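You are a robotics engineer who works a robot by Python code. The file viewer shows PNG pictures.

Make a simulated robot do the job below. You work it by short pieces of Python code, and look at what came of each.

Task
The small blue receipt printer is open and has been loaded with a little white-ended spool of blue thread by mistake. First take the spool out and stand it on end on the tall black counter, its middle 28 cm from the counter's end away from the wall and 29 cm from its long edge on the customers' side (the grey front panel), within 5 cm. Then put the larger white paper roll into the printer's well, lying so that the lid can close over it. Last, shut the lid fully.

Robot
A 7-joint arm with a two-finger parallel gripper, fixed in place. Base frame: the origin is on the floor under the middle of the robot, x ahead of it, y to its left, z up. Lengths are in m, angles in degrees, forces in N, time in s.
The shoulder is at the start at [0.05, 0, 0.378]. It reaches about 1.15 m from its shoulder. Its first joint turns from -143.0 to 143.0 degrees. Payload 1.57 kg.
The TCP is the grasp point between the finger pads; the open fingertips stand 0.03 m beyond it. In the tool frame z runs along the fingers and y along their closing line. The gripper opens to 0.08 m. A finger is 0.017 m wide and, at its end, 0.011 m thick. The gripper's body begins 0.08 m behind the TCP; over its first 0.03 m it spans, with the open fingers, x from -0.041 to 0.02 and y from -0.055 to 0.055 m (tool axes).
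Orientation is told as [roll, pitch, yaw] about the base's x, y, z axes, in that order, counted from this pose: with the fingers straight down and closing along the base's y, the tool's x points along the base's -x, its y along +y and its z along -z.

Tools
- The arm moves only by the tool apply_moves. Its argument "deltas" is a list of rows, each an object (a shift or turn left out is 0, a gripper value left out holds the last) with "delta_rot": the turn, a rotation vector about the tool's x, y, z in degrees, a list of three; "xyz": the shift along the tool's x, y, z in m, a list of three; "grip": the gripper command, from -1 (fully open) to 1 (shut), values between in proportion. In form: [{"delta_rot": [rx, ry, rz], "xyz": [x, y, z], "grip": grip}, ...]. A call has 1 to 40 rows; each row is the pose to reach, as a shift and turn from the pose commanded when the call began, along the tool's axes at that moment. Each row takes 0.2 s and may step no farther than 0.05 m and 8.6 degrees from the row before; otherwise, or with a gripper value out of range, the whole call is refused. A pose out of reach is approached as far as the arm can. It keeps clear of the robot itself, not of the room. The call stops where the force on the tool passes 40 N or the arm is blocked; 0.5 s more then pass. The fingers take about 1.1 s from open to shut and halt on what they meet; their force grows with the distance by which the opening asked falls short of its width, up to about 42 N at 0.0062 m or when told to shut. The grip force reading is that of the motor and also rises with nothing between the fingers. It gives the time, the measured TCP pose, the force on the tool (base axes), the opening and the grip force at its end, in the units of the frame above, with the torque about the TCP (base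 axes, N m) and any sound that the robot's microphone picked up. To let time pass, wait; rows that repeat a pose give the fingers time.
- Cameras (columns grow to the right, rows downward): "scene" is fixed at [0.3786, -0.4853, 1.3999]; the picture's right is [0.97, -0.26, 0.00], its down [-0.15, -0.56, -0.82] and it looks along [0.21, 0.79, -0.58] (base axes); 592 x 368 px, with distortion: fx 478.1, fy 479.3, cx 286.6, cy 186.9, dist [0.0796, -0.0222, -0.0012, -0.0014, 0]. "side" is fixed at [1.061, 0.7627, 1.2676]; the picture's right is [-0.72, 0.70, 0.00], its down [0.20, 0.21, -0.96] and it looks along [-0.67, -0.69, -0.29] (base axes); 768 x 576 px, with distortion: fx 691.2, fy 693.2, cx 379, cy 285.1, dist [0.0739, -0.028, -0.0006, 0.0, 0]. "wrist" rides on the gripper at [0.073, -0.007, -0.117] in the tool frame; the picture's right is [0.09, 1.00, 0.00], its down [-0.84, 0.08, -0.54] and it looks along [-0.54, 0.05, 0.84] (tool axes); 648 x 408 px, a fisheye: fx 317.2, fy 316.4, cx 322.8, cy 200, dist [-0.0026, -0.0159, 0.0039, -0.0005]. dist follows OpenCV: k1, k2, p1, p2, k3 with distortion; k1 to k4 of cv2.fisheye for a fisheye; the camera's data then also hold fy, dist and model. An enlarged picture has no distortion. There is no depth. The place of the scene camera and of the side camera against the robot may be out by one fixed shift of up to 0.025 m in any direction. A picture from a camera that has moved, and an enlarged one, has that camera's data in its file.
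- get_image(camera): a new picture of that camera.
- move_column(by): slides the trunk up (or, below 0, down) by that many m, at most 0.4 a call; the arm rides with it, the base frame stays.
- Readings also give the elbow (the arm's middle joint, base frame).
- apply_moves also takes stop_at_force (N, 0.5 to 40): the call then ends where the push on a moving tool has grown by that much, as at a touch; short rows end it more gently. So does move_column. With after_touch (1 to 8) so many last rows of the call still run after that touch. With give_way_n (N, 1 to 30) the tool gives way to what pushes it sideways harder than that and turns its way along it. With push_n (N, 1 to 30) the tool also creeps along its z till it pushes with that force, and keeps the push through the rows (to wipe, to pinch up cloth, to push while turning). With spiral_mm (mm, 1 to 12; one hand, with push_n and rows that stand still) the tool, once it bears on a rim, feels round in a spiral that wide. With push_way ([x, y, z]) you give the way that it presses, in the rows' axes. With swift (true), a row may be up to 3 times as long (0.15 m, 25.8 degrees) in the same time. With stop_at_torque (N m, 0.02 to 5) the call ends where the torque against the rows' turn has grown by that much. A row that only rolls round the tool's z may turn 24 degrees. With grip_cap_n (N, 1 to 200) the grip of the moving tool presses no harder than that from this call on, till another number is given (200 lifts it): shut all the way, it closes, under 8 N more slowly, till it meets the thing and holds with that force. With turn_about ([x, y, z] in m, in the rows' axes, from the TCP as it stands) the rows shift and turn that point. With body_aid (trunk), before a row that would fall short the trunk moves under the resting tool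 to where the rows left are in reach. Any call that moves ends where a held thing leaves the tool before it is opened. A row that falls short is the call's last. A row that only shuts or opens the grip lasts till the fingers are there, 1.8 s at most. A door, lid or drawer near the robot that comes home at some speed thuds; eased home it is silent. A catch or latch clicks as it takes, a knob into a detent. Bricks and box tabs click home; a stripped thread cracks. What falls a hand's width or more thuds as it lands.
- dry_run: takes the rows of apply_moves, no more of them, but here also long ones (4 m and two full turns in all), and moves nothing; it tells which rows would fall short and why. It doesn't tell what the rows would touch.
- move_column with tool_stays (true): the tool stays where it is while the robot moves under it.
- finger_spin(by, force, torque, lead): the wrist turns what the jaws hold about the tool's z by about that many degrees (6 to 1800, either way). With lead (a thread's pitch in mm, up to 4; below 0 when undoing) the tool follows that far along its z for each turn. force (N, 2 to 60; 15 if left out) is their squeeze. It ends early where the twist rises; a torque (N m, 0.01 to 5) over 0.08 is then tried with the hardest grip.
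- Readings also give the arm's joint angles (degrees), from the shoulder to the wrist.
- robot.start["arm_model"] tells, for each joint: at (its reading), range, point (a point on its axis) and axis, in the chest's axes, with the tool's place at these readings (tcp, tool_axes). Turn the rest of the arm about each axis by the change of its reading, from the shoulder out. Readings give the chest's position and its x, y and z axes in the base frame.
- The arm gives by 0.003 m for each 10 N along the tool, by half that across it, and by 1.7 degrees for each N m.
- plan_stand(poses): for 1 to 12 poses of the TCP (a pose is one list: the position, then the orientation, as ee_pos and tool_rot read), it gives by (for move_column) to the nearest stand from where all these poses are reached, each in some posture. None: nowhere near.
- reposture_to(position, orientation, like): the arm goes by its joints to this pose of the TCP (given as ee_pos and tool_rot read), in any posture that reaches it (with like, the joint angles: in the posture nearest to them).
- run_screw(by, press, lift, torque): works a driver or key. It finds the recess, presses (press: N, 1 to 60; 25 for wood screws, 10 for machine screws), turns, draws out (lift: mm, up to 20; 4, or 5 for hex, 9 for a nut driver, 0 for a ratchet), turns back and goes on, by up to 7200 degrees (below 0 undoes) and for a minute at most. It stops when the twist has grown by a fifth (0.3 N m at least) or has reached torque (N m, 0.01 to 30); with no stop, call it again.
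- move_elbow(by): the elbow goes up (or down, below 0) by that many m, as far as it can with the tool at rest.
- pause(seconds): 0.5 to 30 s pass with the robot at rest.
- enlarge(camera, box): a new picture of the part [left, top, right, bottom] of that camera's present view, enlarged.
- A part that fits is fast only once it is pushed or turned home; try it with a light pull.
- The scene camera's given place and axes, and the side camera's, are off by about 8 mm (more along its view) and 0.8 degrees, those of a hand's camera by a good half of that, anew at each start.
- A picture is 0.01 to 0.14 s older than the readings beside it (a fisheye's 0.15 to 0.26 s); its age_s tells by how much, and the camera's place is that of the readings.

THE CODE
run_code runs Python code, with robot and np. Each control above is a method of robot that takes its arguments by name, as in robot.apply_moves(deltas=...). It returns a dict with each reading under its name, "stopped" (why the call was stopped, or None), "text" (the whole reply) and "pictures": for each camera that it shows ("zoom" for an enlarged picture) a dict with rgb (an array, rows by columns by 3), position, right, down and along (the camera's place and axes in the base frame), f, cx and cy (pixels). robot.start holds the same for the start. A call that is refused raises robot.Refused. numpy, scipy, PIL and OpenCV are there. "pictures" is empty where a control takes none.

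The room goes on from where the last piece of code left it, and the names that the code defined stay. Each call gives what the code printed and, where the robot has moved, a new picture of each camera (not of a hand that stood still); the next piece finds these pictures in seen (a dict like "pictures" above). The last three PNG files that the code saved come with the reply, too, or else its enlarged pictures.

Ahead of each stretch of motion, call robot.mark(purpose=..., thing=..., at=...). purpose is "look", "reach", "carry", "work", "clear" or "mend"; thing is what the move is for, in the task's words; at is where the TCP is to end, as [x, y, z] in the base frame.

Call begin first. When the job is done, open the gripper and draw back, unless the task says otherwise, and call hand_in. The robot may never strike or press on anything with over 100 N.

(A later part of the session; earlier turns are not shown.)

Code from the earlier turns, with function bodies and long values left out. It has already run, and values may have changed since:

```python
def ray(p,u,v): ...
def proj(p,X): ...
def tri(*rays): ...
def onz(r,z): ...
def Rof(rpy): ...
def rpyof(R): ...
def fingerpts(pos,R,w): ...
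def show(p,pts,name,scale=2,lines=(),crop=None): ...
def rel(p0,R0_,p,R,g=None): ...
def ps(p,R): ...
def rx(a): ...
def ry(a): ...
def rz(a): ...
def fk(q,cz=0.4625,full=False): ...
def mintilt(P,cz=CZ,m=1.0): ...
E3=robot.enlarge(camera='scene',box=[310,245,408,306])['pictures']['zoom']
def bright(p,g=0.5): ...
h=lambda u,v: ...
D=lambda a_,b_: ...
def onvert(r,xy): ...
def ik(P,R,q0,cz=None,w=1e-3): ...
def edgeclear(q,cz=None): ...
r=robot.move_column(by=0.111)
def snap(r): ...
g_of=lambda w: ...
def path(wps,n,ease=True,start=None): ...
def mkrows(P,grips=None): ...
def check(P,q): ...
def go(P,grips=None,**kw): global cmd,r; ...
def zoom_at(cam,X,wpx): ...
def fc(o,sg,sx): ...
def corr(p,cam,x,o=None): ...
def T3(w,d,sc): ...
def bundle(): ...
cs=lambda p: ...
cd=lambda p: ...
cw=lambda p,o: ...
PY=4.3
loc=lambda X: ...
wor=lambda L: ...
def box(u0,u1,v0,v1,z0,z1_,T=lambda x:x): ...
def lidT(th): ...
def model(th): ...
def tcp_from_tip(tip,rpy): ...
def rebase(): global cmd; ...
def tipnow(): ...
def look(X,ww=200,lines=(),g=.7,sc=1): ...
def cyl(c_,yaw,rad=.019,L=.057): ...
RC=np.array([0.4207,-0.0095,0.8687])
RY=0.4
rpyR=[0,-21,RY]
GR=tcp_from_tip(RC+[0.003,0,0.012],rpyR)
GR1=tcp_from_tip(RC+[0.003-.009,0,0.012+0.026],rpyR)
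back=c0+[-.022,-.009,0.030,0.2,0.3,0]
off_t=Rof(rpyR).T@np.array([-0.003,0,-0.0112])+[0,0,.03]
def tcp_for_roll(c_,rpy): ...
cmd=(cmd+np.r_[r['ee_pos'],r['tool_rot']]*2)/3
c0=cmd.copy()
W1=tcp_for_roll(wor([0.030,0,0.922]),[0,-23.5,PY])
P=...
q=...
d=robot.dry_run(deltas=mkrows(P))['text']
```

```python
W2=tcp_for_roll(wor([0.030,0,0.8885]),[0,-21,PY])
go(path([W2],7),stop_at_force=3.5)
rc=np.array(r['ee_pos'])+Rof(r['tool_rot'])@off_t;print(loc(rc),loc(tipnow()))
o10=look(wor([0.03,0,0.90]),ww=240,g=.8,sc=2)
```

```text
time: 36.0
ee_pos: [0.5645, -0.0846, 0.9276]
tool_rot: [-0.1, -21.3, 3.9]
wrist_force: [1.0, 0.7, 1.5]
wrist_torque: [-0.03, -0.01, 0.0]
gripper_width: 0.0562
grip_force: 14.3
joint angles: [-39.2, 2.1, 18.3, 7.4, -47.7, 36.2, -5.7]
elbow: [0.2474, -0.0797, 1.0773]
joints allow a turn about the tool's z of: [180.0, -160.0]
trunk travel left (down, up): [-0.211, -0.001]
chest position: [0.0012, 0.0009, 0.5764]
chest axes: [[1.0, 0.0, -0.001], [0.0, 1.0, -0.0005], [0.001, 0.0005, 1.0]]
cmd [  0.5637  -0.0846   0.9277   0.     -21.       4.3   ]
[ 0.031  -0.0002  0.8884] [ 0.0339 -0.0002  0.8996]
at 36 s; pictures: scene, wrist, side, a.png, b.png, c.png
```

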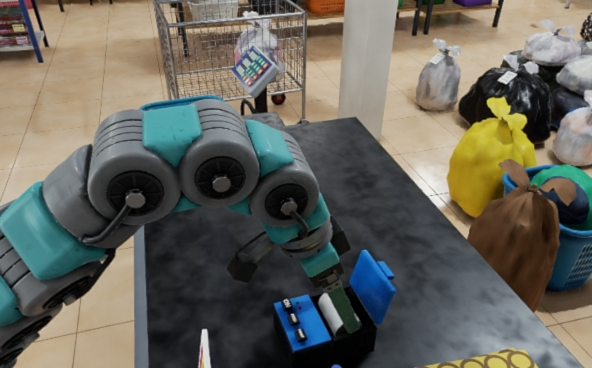

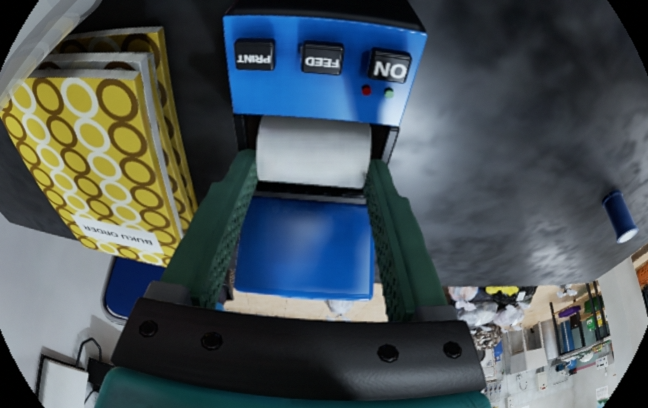

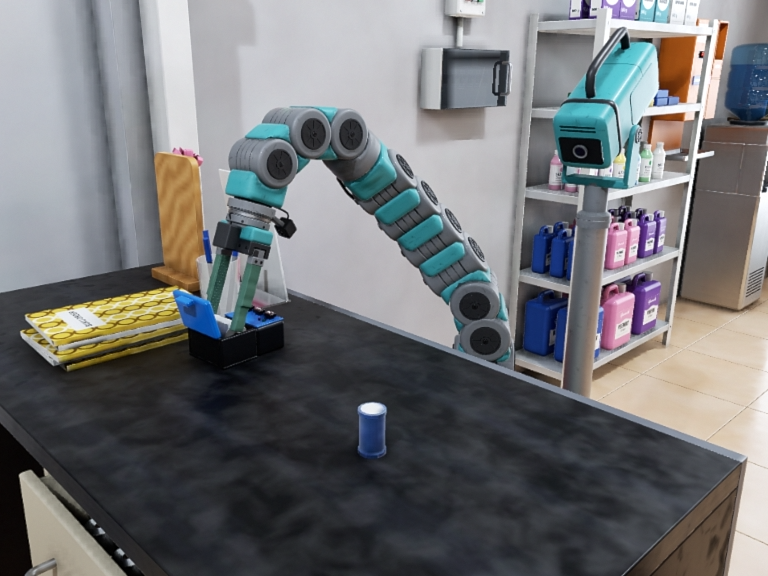

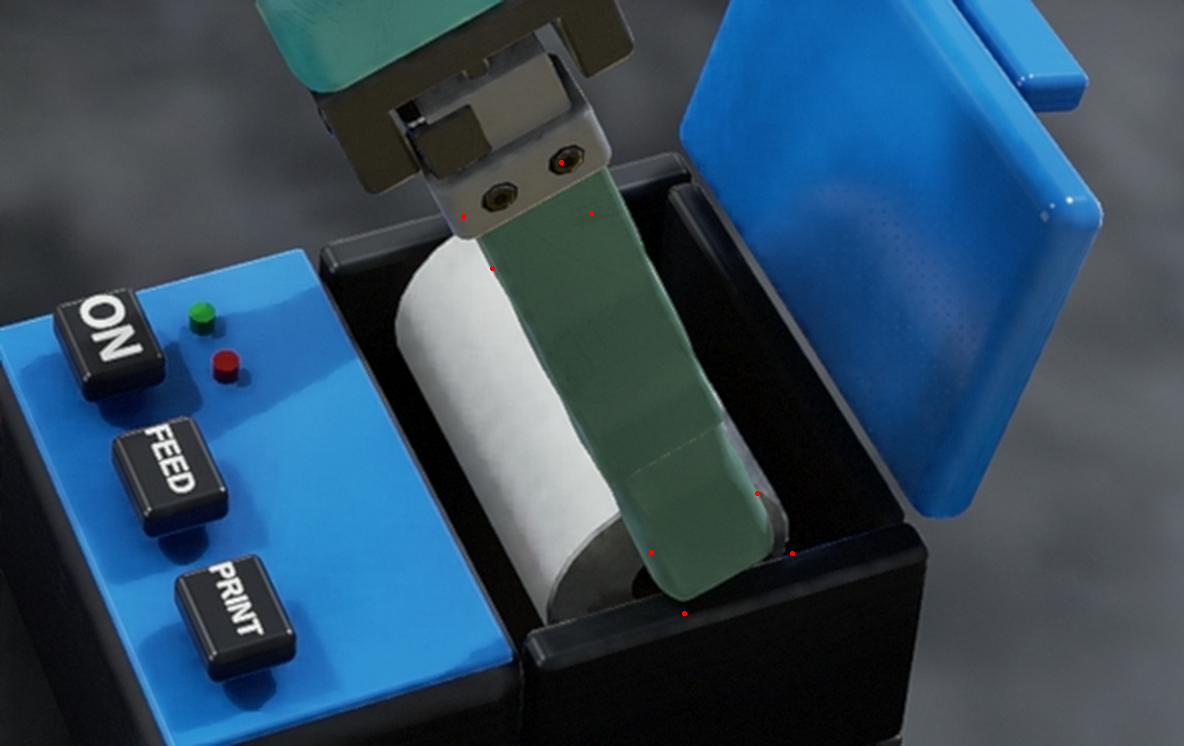

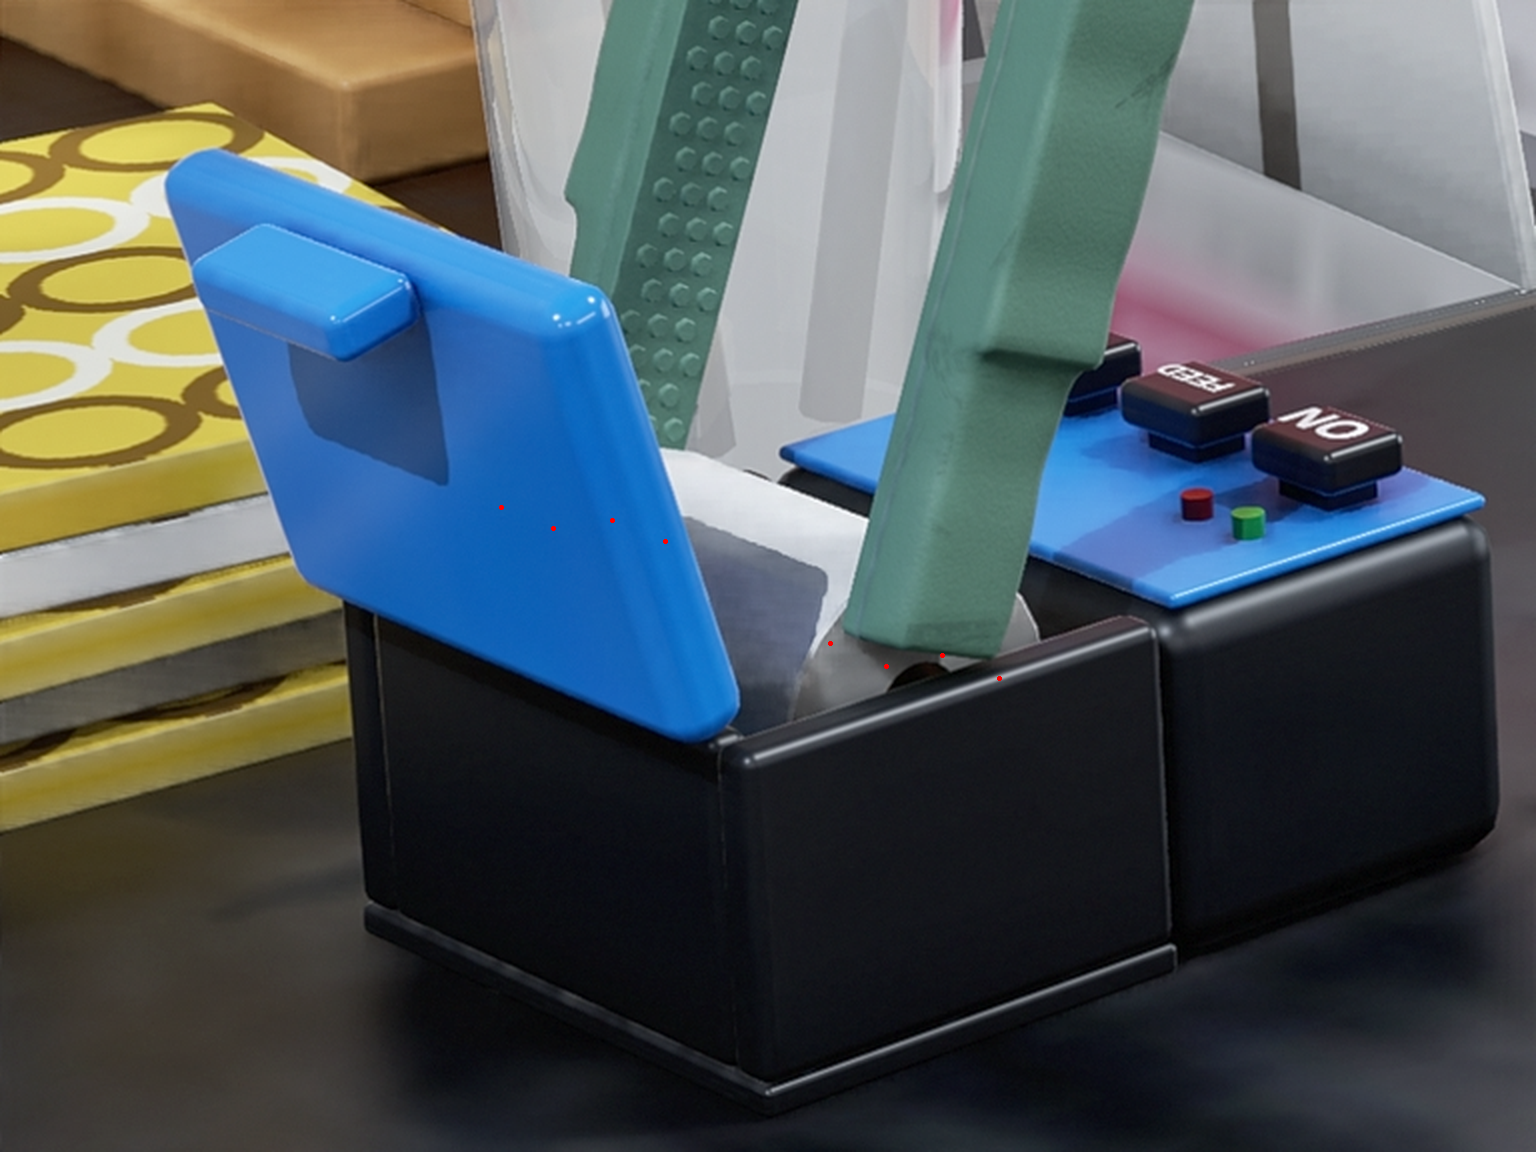

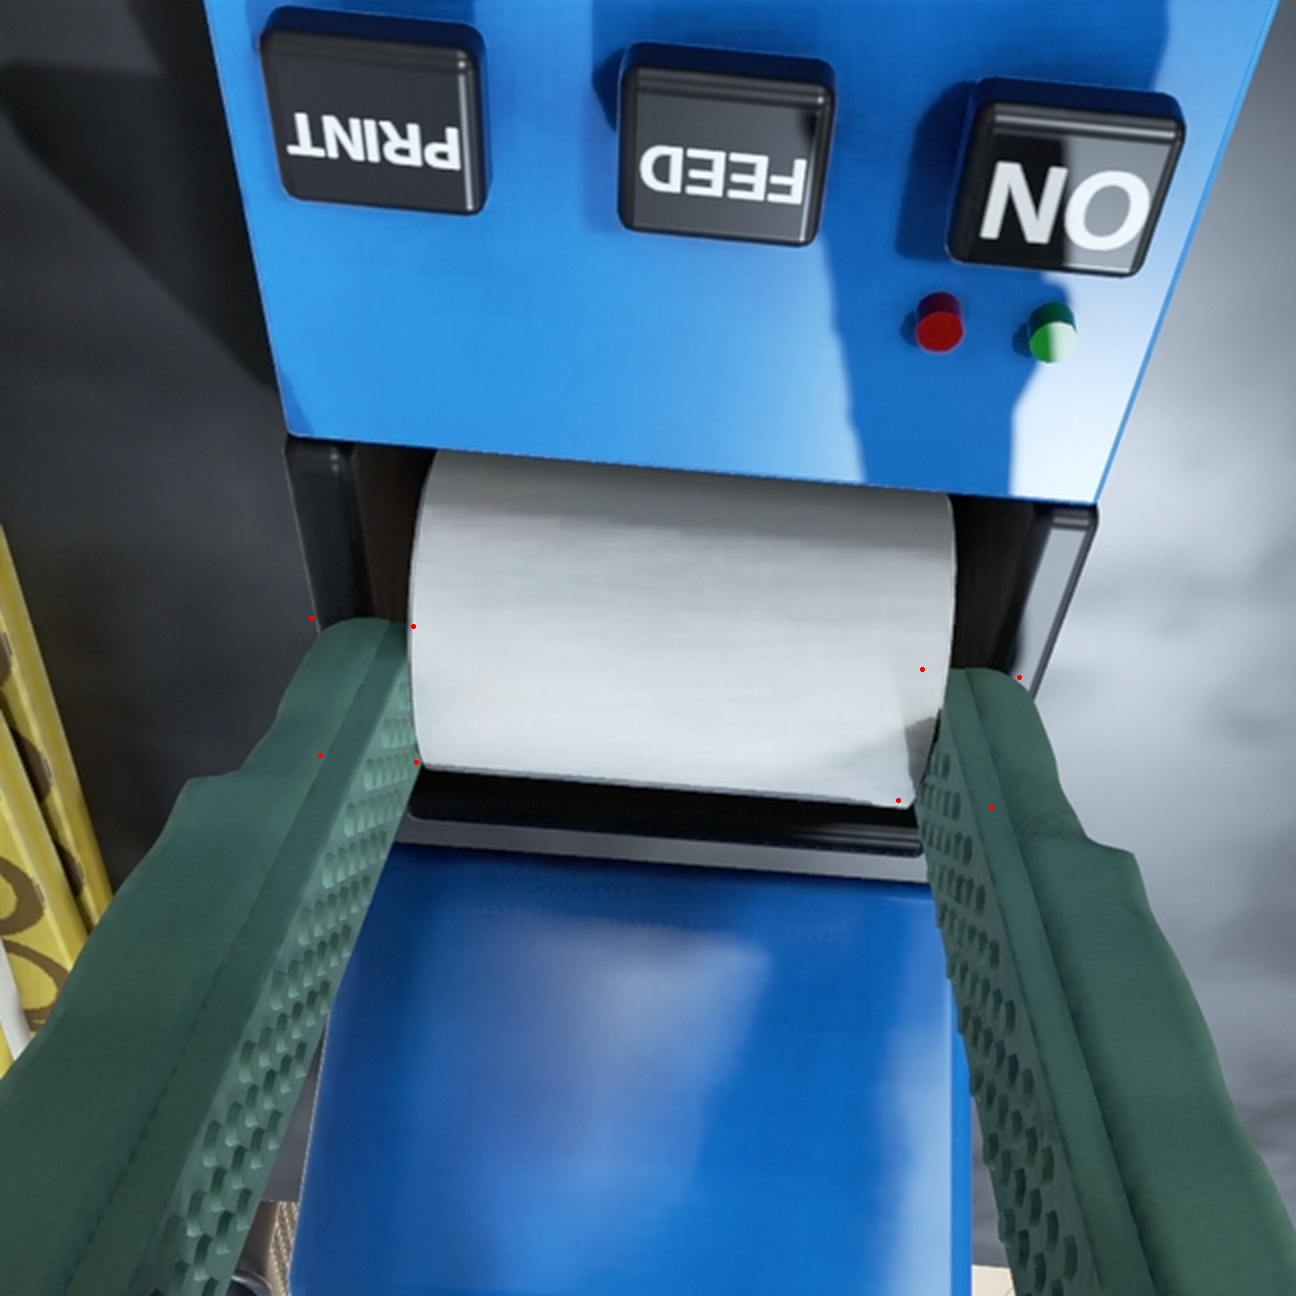

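```python
robot.mark(purpose='clear',thing='white paper roll',at=[float(x) for x in cmd[:3]])
go([cmd],[g_of(0.064)])
o11=look(wor([0.05,0,0.91]),ww=260,g=.8)
HU,HZ=0.0650,0.9000
def model(th):
    return box(0.002,0.058,-.034,.034,.8965,.8965)+box(0.002,0.0625,-.040,.040,.851,.8965)+box(-.060,-.0005,-.04,.04,-.0035,.0035,lidT(th))+box(-.058,-.052,-.015,.015,.0035,.0175,lidT(th))
M=model(105)
show(bright(cs(E3)),[],'a.png',2,M);show(bright(cd(o11['zd'])),[],'b.png',2,M);show(bright(cw(o11['zw'],o11),.8),[],'c.png',1,M)
```

```text
time: 36.9
ee_pos: [0.564, -0.085, 0.9276]
tool_rot: [0.0, -20.9, 4.1]
wrist_force: [0.7, 0.2, 2.2]
mean force: [0.2, -0.44, 2.53]
wrist_torque: [-0.11, -0.01, 0.0]
gripper_width: 0.062
grip_force: 0.1
joint angles: [-39.3, 2.3, 18.3, 7.1, -47.6, 36.5, -6.4]
elbow: [0.2508, -0.0804, 1.0768]
joints allow a turn about the tool's z of: [180.0, -160.0]
trunk travel left (down, up): [-0.211, -0.001]
chest position: [0.0011, 0.0009, 0.5763]
chest axes: [[1.0, 0.0, -0.0009], [0.0, 1.0, -0.0005], [0.0009, 0.0005, 1.0]]
cmd [  0.5637  -0.0846   0.9277   0.     -21.       4.3   ]
at 37 s; pictures: scene, wrist, side, a.png, b.png, c.png
```

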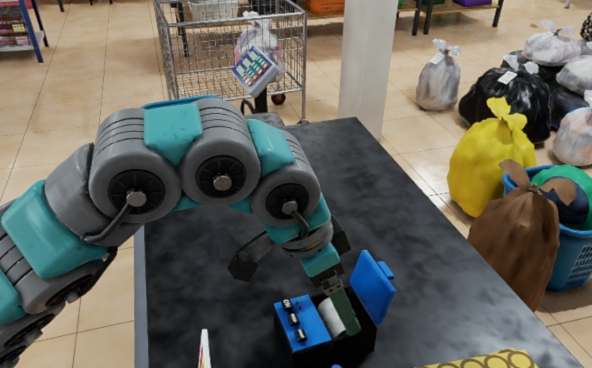

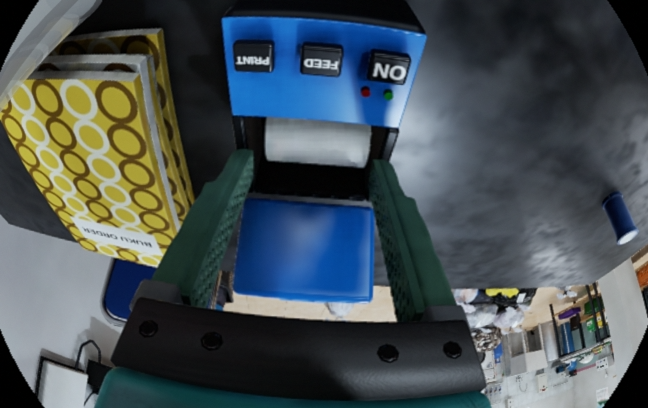

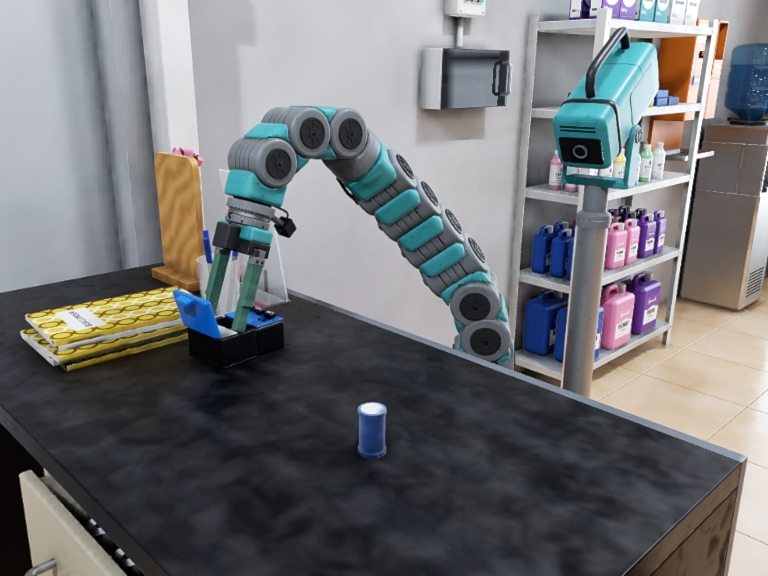

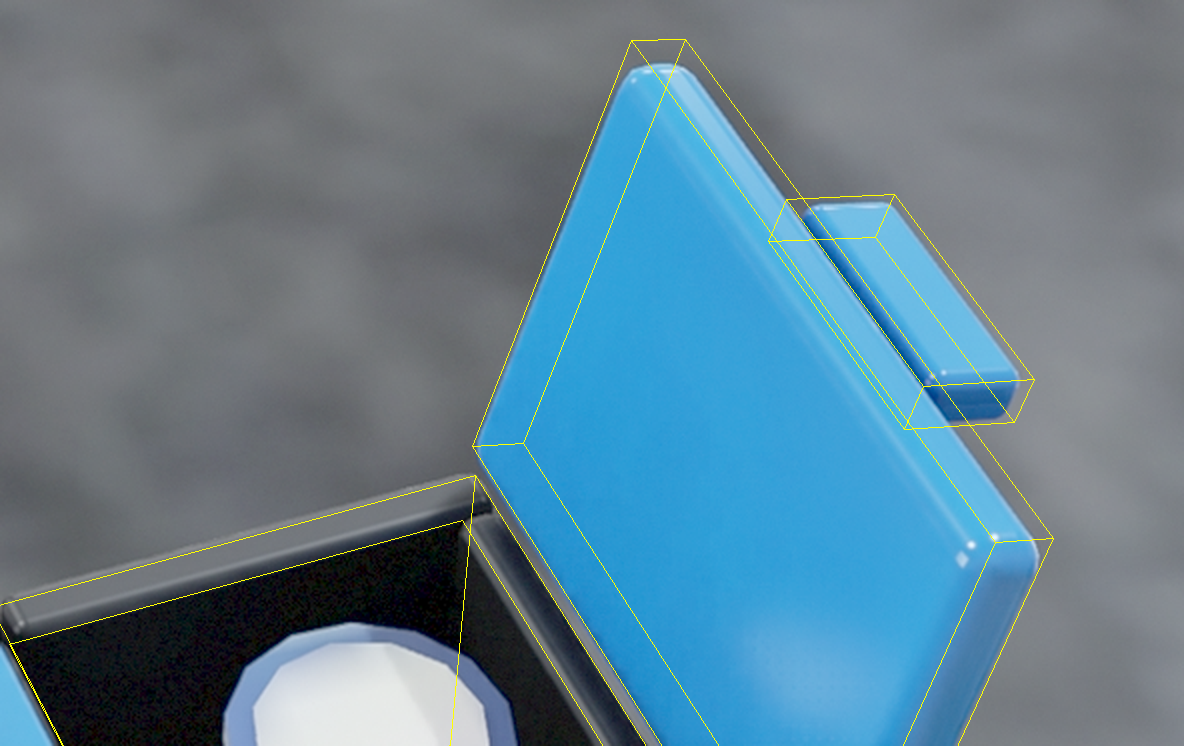

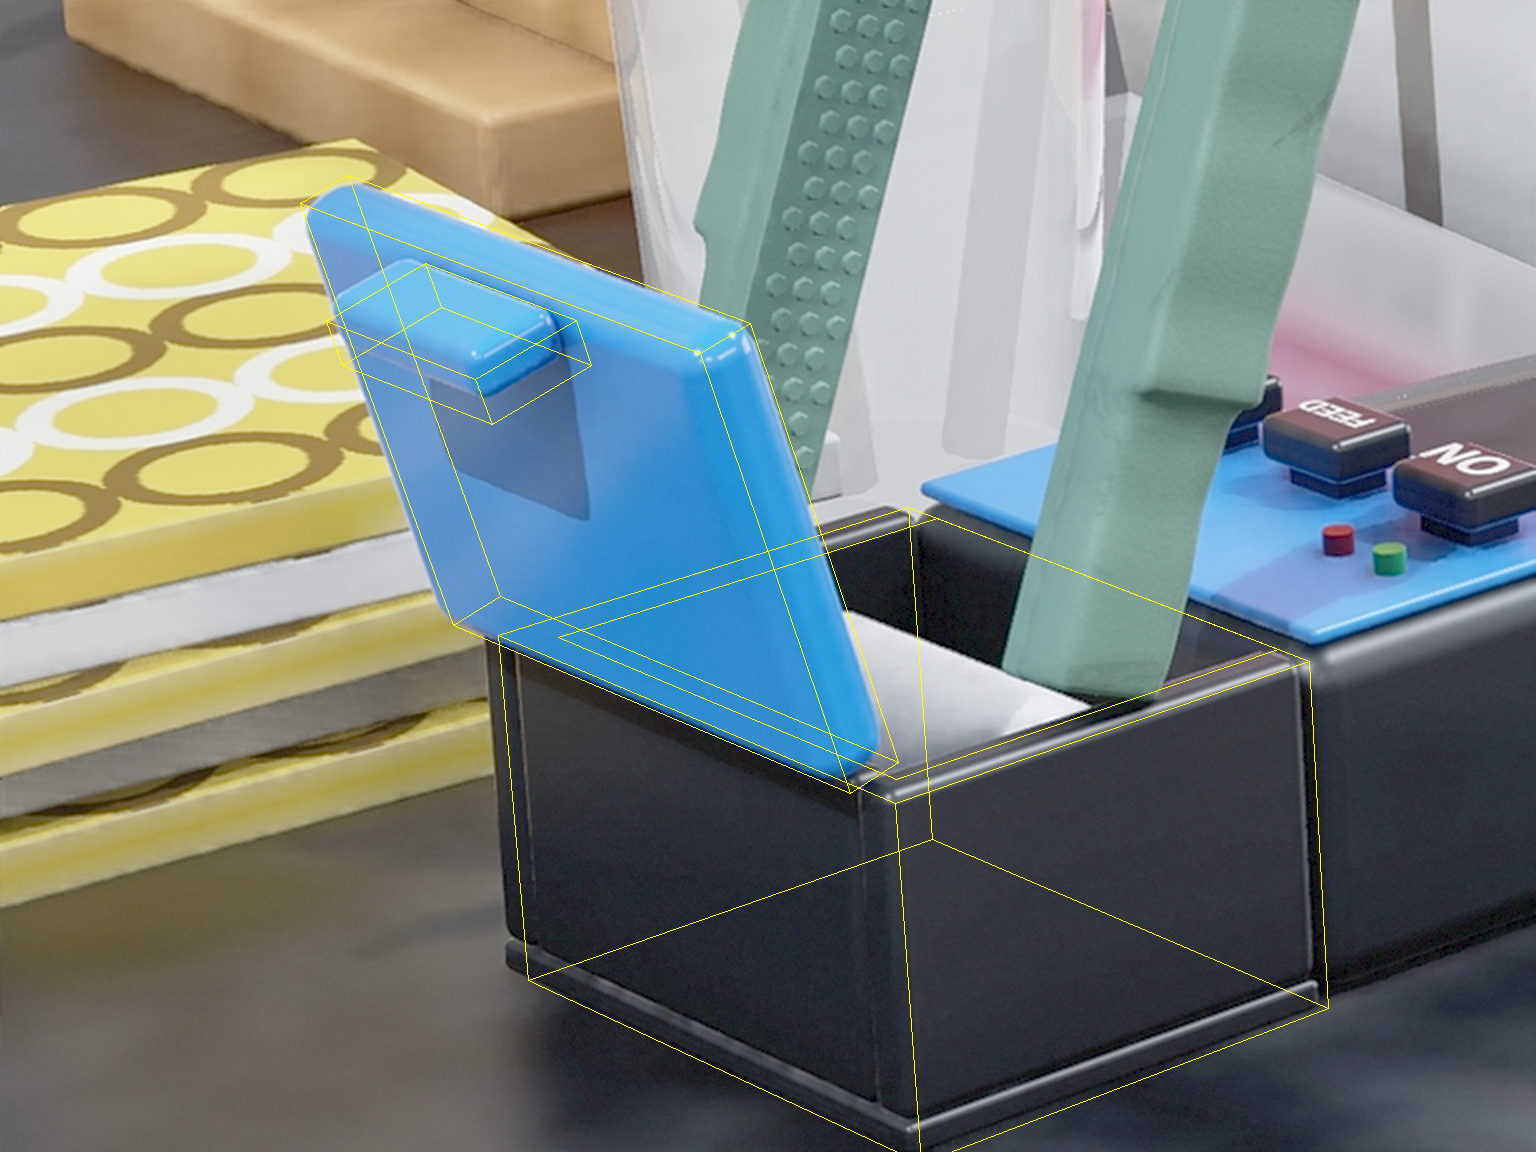

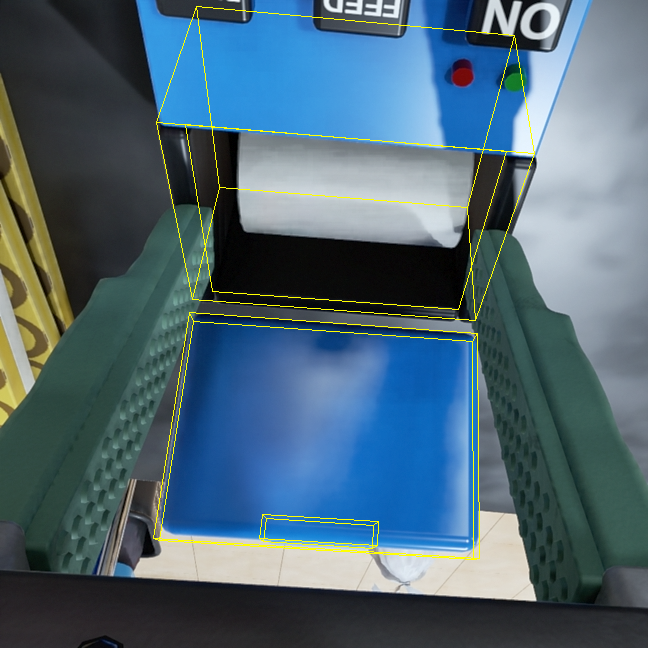

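```python
PIV=np.array([0.0636,0,0.8993]);G0=np.array([0.0918,0,0.9498])
def lidpose(th,pitch=-28,a_=0.002,b_=0.007,dv=-0.0003):
    Gp=wor(PIV+ry(np.radians(th-105))@(G0-PIV)+[0,dv,0]); rpy=[0,pitch,PY]
    return np.r_[Gp-Rof(rpy)@np.array([0.0085-a_,0,0.03-b_]),rpy]
tp=lambda u,z,pt:tcp_from_tip(wor([u,0,z]),[0,pt,PY])
L0=lidpose(105)
P=path([tp(0.038,0.940,-26),tp(0.060,0.971,-31),tp(0.084,0.974,-31.5),tp(0.0955,0.963,-30),L0],15)
q=np.array(r['joint angles'])
for p in P:
    q,e,_=ik(p[:3],Rof(p[3:]),q); print(loc(p[:3]+Rof(p[3:])@[.0085,0,.03]),loc(p[:3]+Rof(p[3:])@[-.0085,0,.03]),q.round(0),round(e,4),round(edgeclear(q),3))
ARC=[lidpose(t_) for t_ in np.linspace(105,0,16)[1:]]
d=robot.dry_run(deltas=mkrows(list(P)+ARC))['text'];print(d)
if d.startswith('every'):
    robot.mark(purpose='reach',thing="printer's lid",at=[float(x) for x in L0[:3]])
    go(P,[g_of(0.064)]*3+[g_of(0.042)]*12)
    o12=look(wor([0.07,0,0.935]),ww=240,g=.8,sc=2)
```

```text
[ 0.0254 -0.      0.901 ] [ 0.0412 -0.      0.9072] [-39.   2.  18.   7. -47.  36.  -7.] 0.0 0.178
[ 0.0259 -0.      0.9072] [ 0.0416 -0.      0.9136] [-39.   2.  18.   7. -47.  37.  -7.] 0.0 0.178
[ 0.0268 -0.      0.915 ] [ 0.0424 -0.      0.9217] [-39.   2.  18.   6. -47.  37.  -8.] 0.0 0.179
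[ 0.0281 -0.      0.9241] [ 0.0436 -0.      0.9311] [-40.   3.  17.   6. -46.  37.  -8.] 0.0 0.179
[ 0.0299 -0.      0.934 ] [ 0.0452 -0.      0.9414] [-40.   3.  17.   5. -46.  37.  -9.] 0.0 0.179
[0.0335 0.     0.9452] [0.0486 0.     0.953 ] [-40.   3.  17.   5. -46.  37. -10.] 0.0 0.179
[0.0412 0.     0.9574] [0.056  0.     0.9657] [-39.   3.  16.   4. -44.  37. -11.] 0.0 0.175
[0.0505 0.     0.9657] [0.0651 0.     0.9745] [-39.   4.  16.   3. -42.  37. -13.] 0.0 0.166
[0.0611 0.     0.9683] [ 0.0756 -0.      0.9771] [-36.   6.  15.   2. -39.  37. -15.] 0.0 0.152
[ 0.0733 -0.      0.9695] [ 0.0878 -0.      0.9783] [-32.   8.  14.   0. -33.  38. -17.] 0.0 0.133
[0.0822 0.     0.9669] [0.0967 0.     0.9756] [-28.   9.  13.  -1. -29.  39. -17.] 0.0 0.118
[0.0879 0.     0.9591] [0.1027 0.     0.9676] [-25.   9.  13.  -1. -26.  39. -17.] 0.0 0.11
[ 0.091  -0.0001  0.9526] [ 0.1058 -0.0001  0.9609] [-23.  10.  12.  -1. -25.  39. -17.] 0.0 0.107
[ 0.0927 -0.0002  0.9469] [ 0.1076 -0.0002  0.955 ] [-23.  10.  12.  -0. -24.  39. -17.] 0.0 0.105
[ 0.0933 -0.0003  0.9427] [ 0.1083 -0.0003  0.9507] [-23.  10.  13.  -0. -25.  39. -17.] 0.0 0.104
every row is in reach
time: 40.3
ee_pos: [0.6288, -0.0794, 0.9711]
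tool_rot: [0.2, -27.9, 4.0]
wrist_force: [0.9, 0.0, 0.5]
wrist_torque: [0.01, 0.0, 0.0]
gripper_width: 0.0414
grip_force: 0.0
joint angles: [-23.2, 9.6, 12.6, 0.1, -24.6, 38.7, -16.4]
elbow: [0.3148, -0.0371, 1.0666]
joints allow a turn about the tool's z of: [190.0, -160.0]
trunk travel left (down, up): [-0.211, -0.001]
chest position: [0.0008, 0.0007, 0.5762]
chest axes: [[1.0, 0.0, -0.0016], [0.0, 1.0, -0.0007], [0.0016, 0.0007, 1.0]]
cmd [  0.6281  -0.0801   0.9732   0.     -28.       4.3   ]
at 40 s; pictures: scene, wrist, side, a.png, b.png, c.png
```

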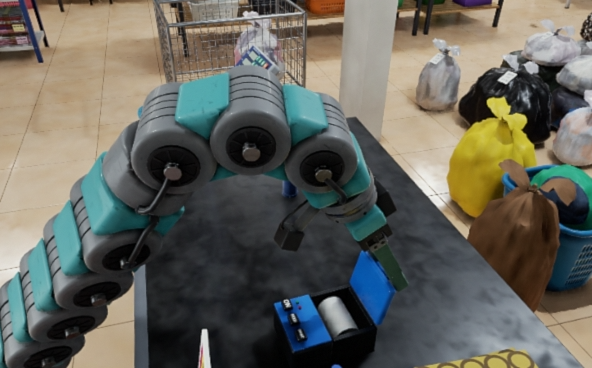

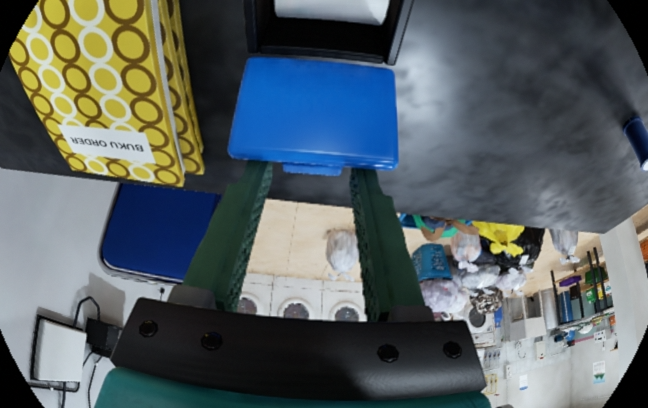

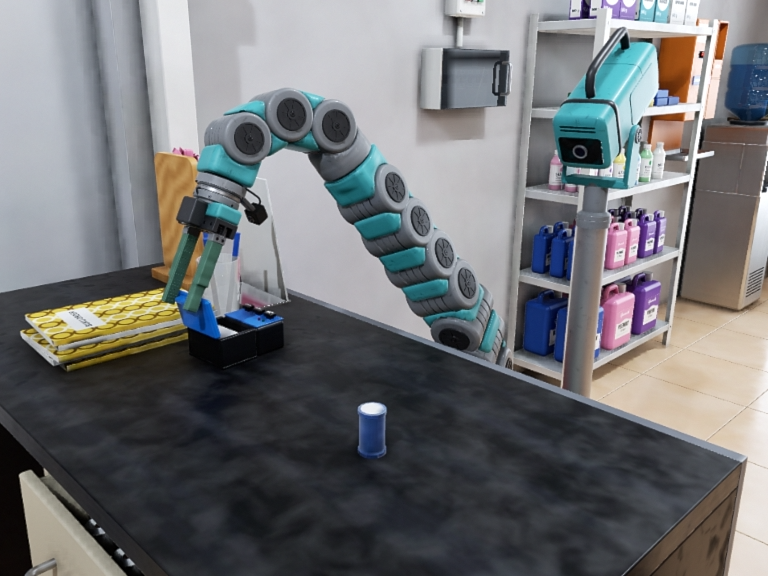

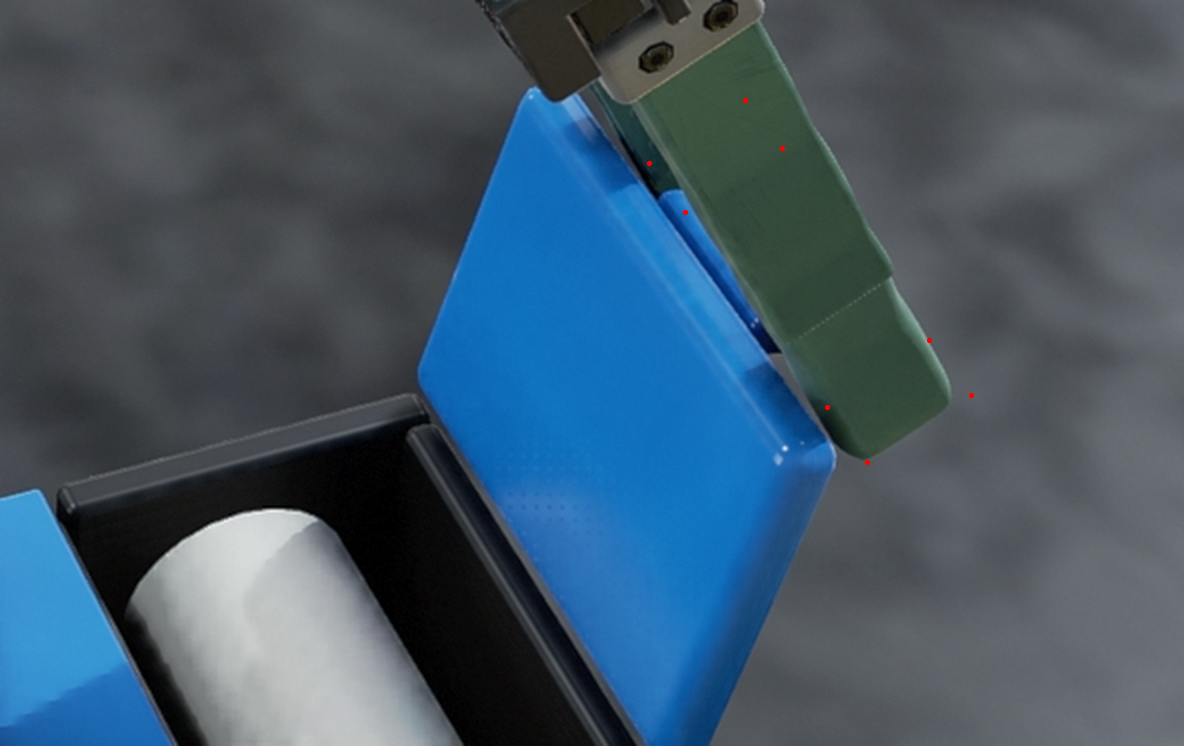

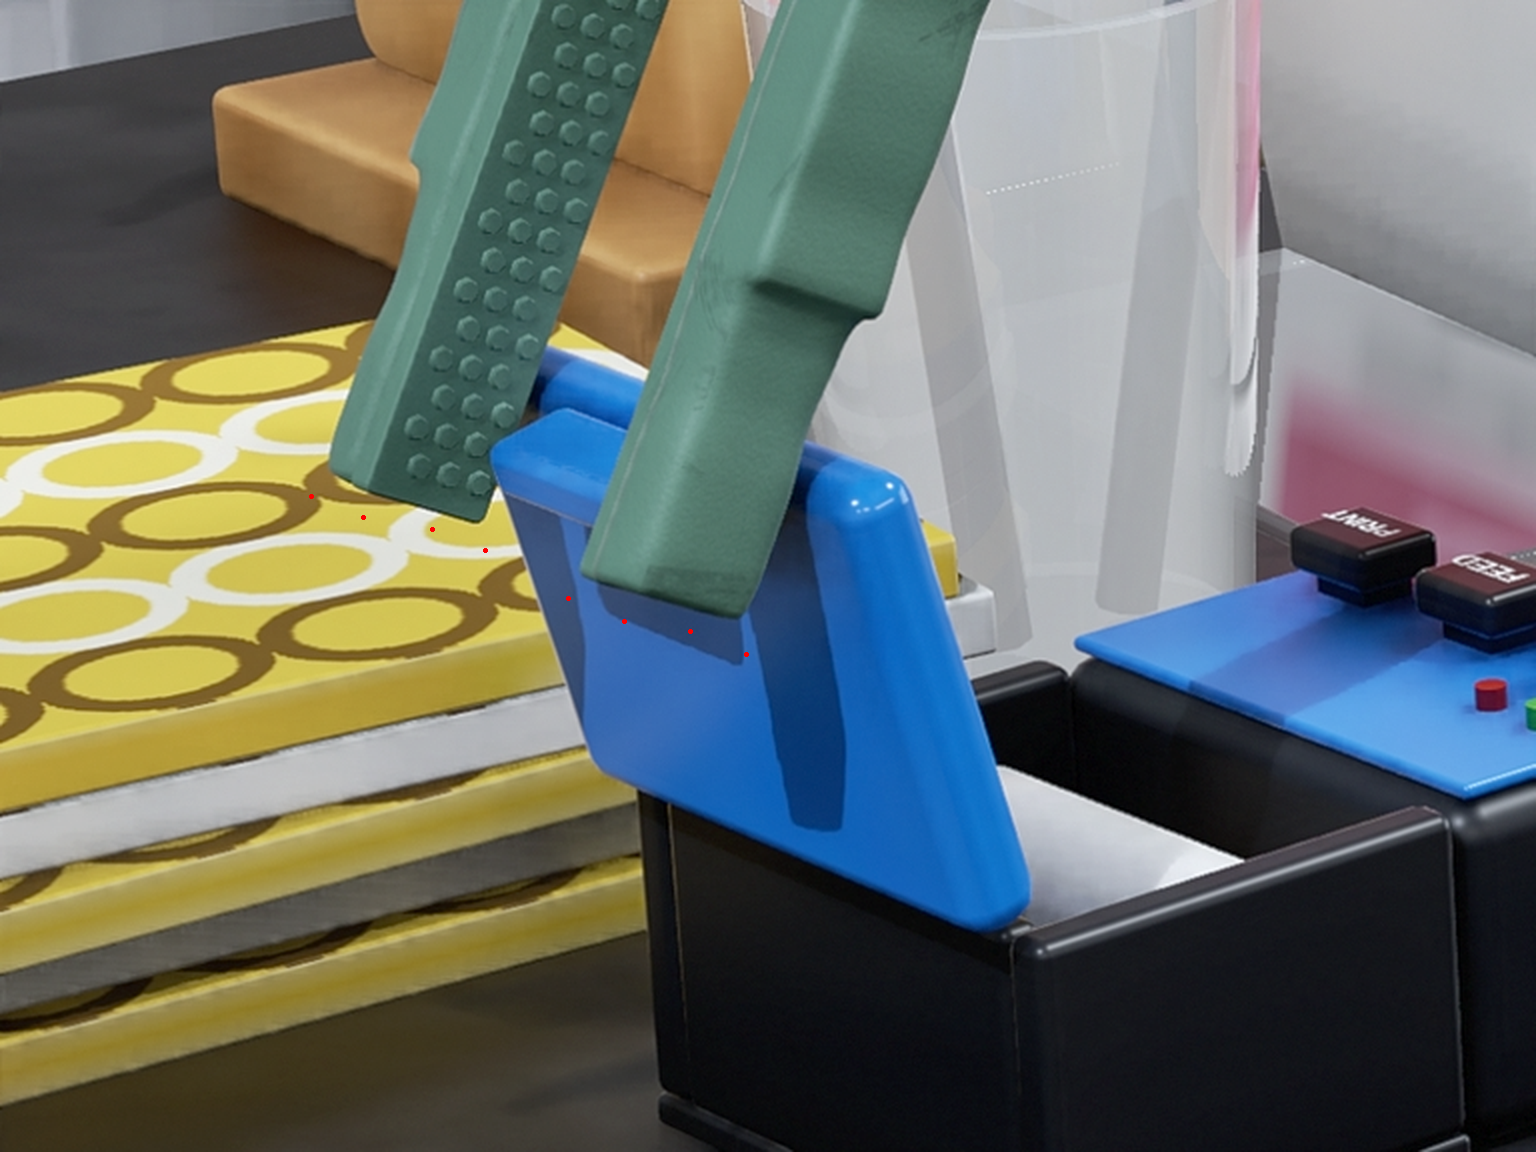

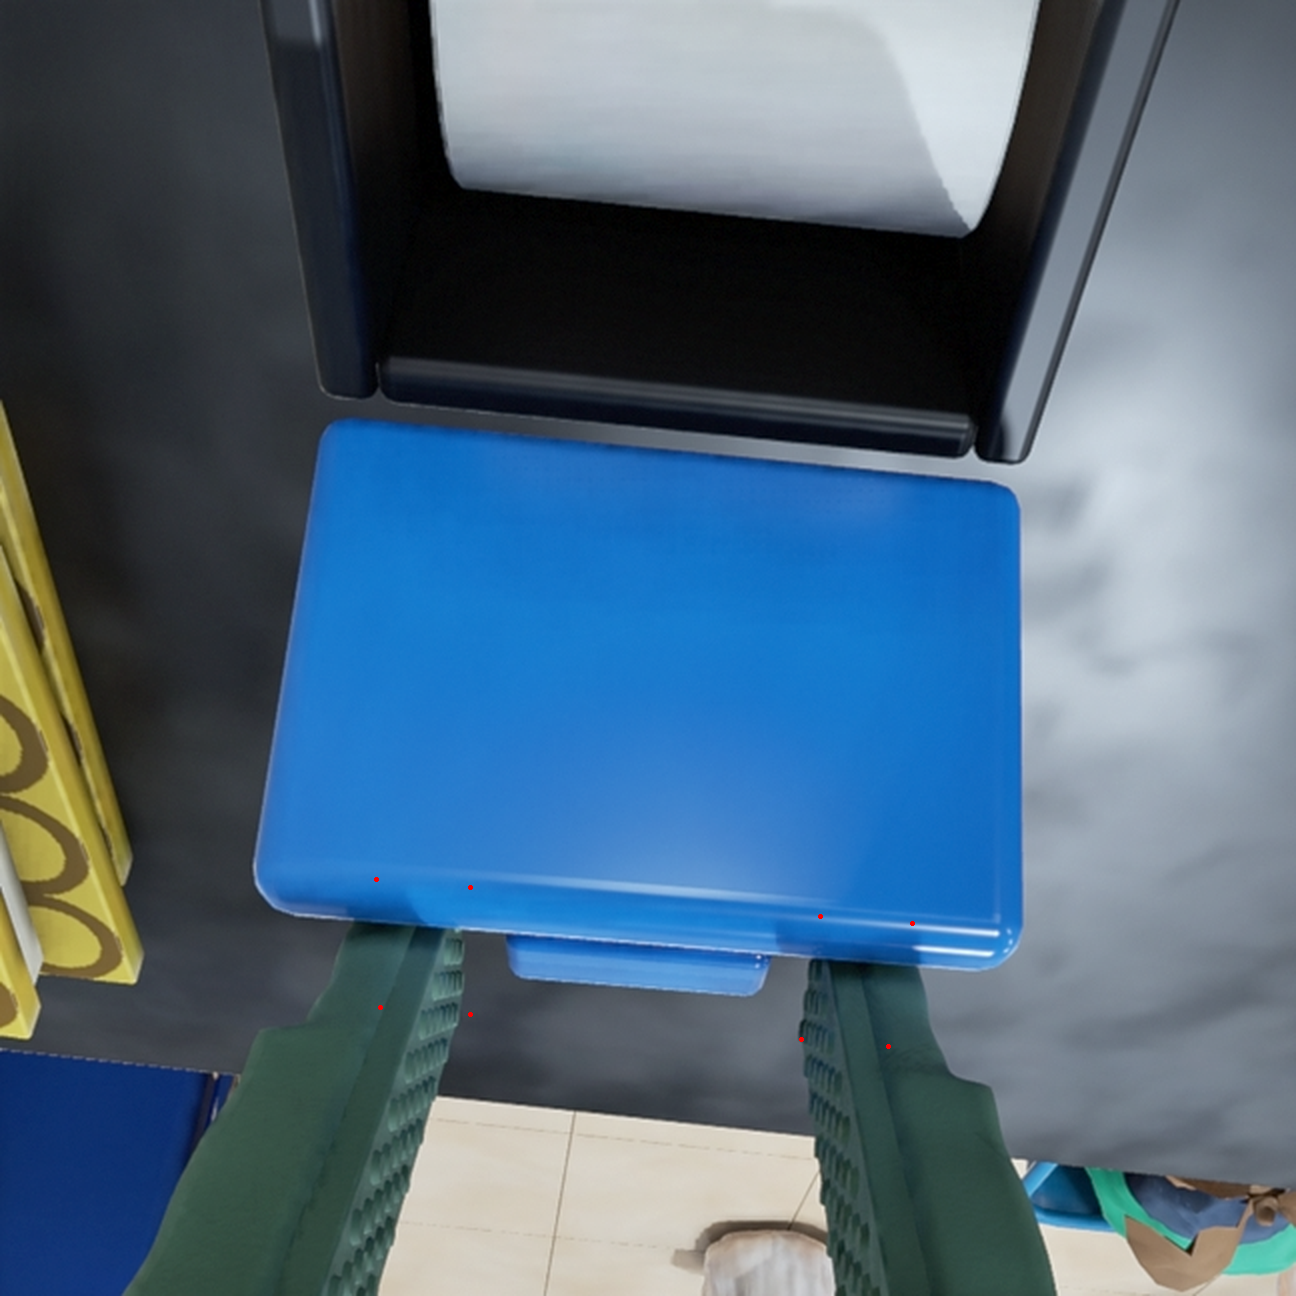

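```python
robot.mark(purpose='work',thing="printer's lid",at=[float(x) for x in lidpose(0)[:3]])
go([cmd],[1],grip_cap_n=4)
if 0.024<r['gripper_width']<0.034:
    ARC=[lidpose(t_) for t_ in np.linspace(105,8,21)[1:]]
    go(ARC,stop_at_force=9)
o13=look(wor([0.03,0,0.91]),ww=260,g=.8,sc=2)
```

```text
time: 41.6
ee_pos: [0.6287, -0.0795, 0.9713]
tool_rot: [0.1, -27.6, 4.1]
wrist_force: [-0.2, 0.9, -0.1]
mean force: [-0.35, -0.14, 0.14]
wrist_torque: [0.0, 0.04, 0.01]
gripper_width: 0.0302
grip_force: 5.7
joint angles: [-23.0, 9.8, 12.5, -0.2, -24.4, 39.0, -16.8]
elbow: [0.3196, -0.0366, 1.0678]
joints allow a turn about the tool's z of: [190.0, -160.0]
trunk travel left (down, up): [-0.211, -0.001]
chest position: [0.0008, 0.0007, 0.5762]
chest axes: [[1.0, 0.0, -0.0016], [0.0, 1.0, -0.0008], [0.0016, 0.0008, 1.0]]
cmd [  0.6281  -0.0801   0.9732   0.     -28.       4.3   ]
time: 46.1
ee_pos: [0.5468, -0.0856, 0.9448]
tool_rot: [0.1, -27.8, 4.1]
wrist_force: [0.5, 1.4, 1.4]
wrist_torque: [0.0, -0.05, 0.0]
gripper_width: 0.0303
grip_force: 5.4
joint angles: [-13.8, 1.4, 11.5, 12.5, -23.9, 31.6, -6.4]
elbow: [0.1965, -0.0852, 1.097]
joints allow a turn about the tool's z of: [190.0, -170.0]
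trunk travel left (down, up): [-0.211, -0.001]
chest position: [0.0004, 0.0006, 0.5761]
chest axes: [[1.0, 0.0, -0.0008], [0.0, 1.0, -0.0006], [0.0008, 0.0006, 1.0]]
cmd [  0.5465  -0.0862   0.9445   0.     -28.       4.3   ]
at 46 s; pictures: scene, wrist, side, a.png, b.png, c.png
```

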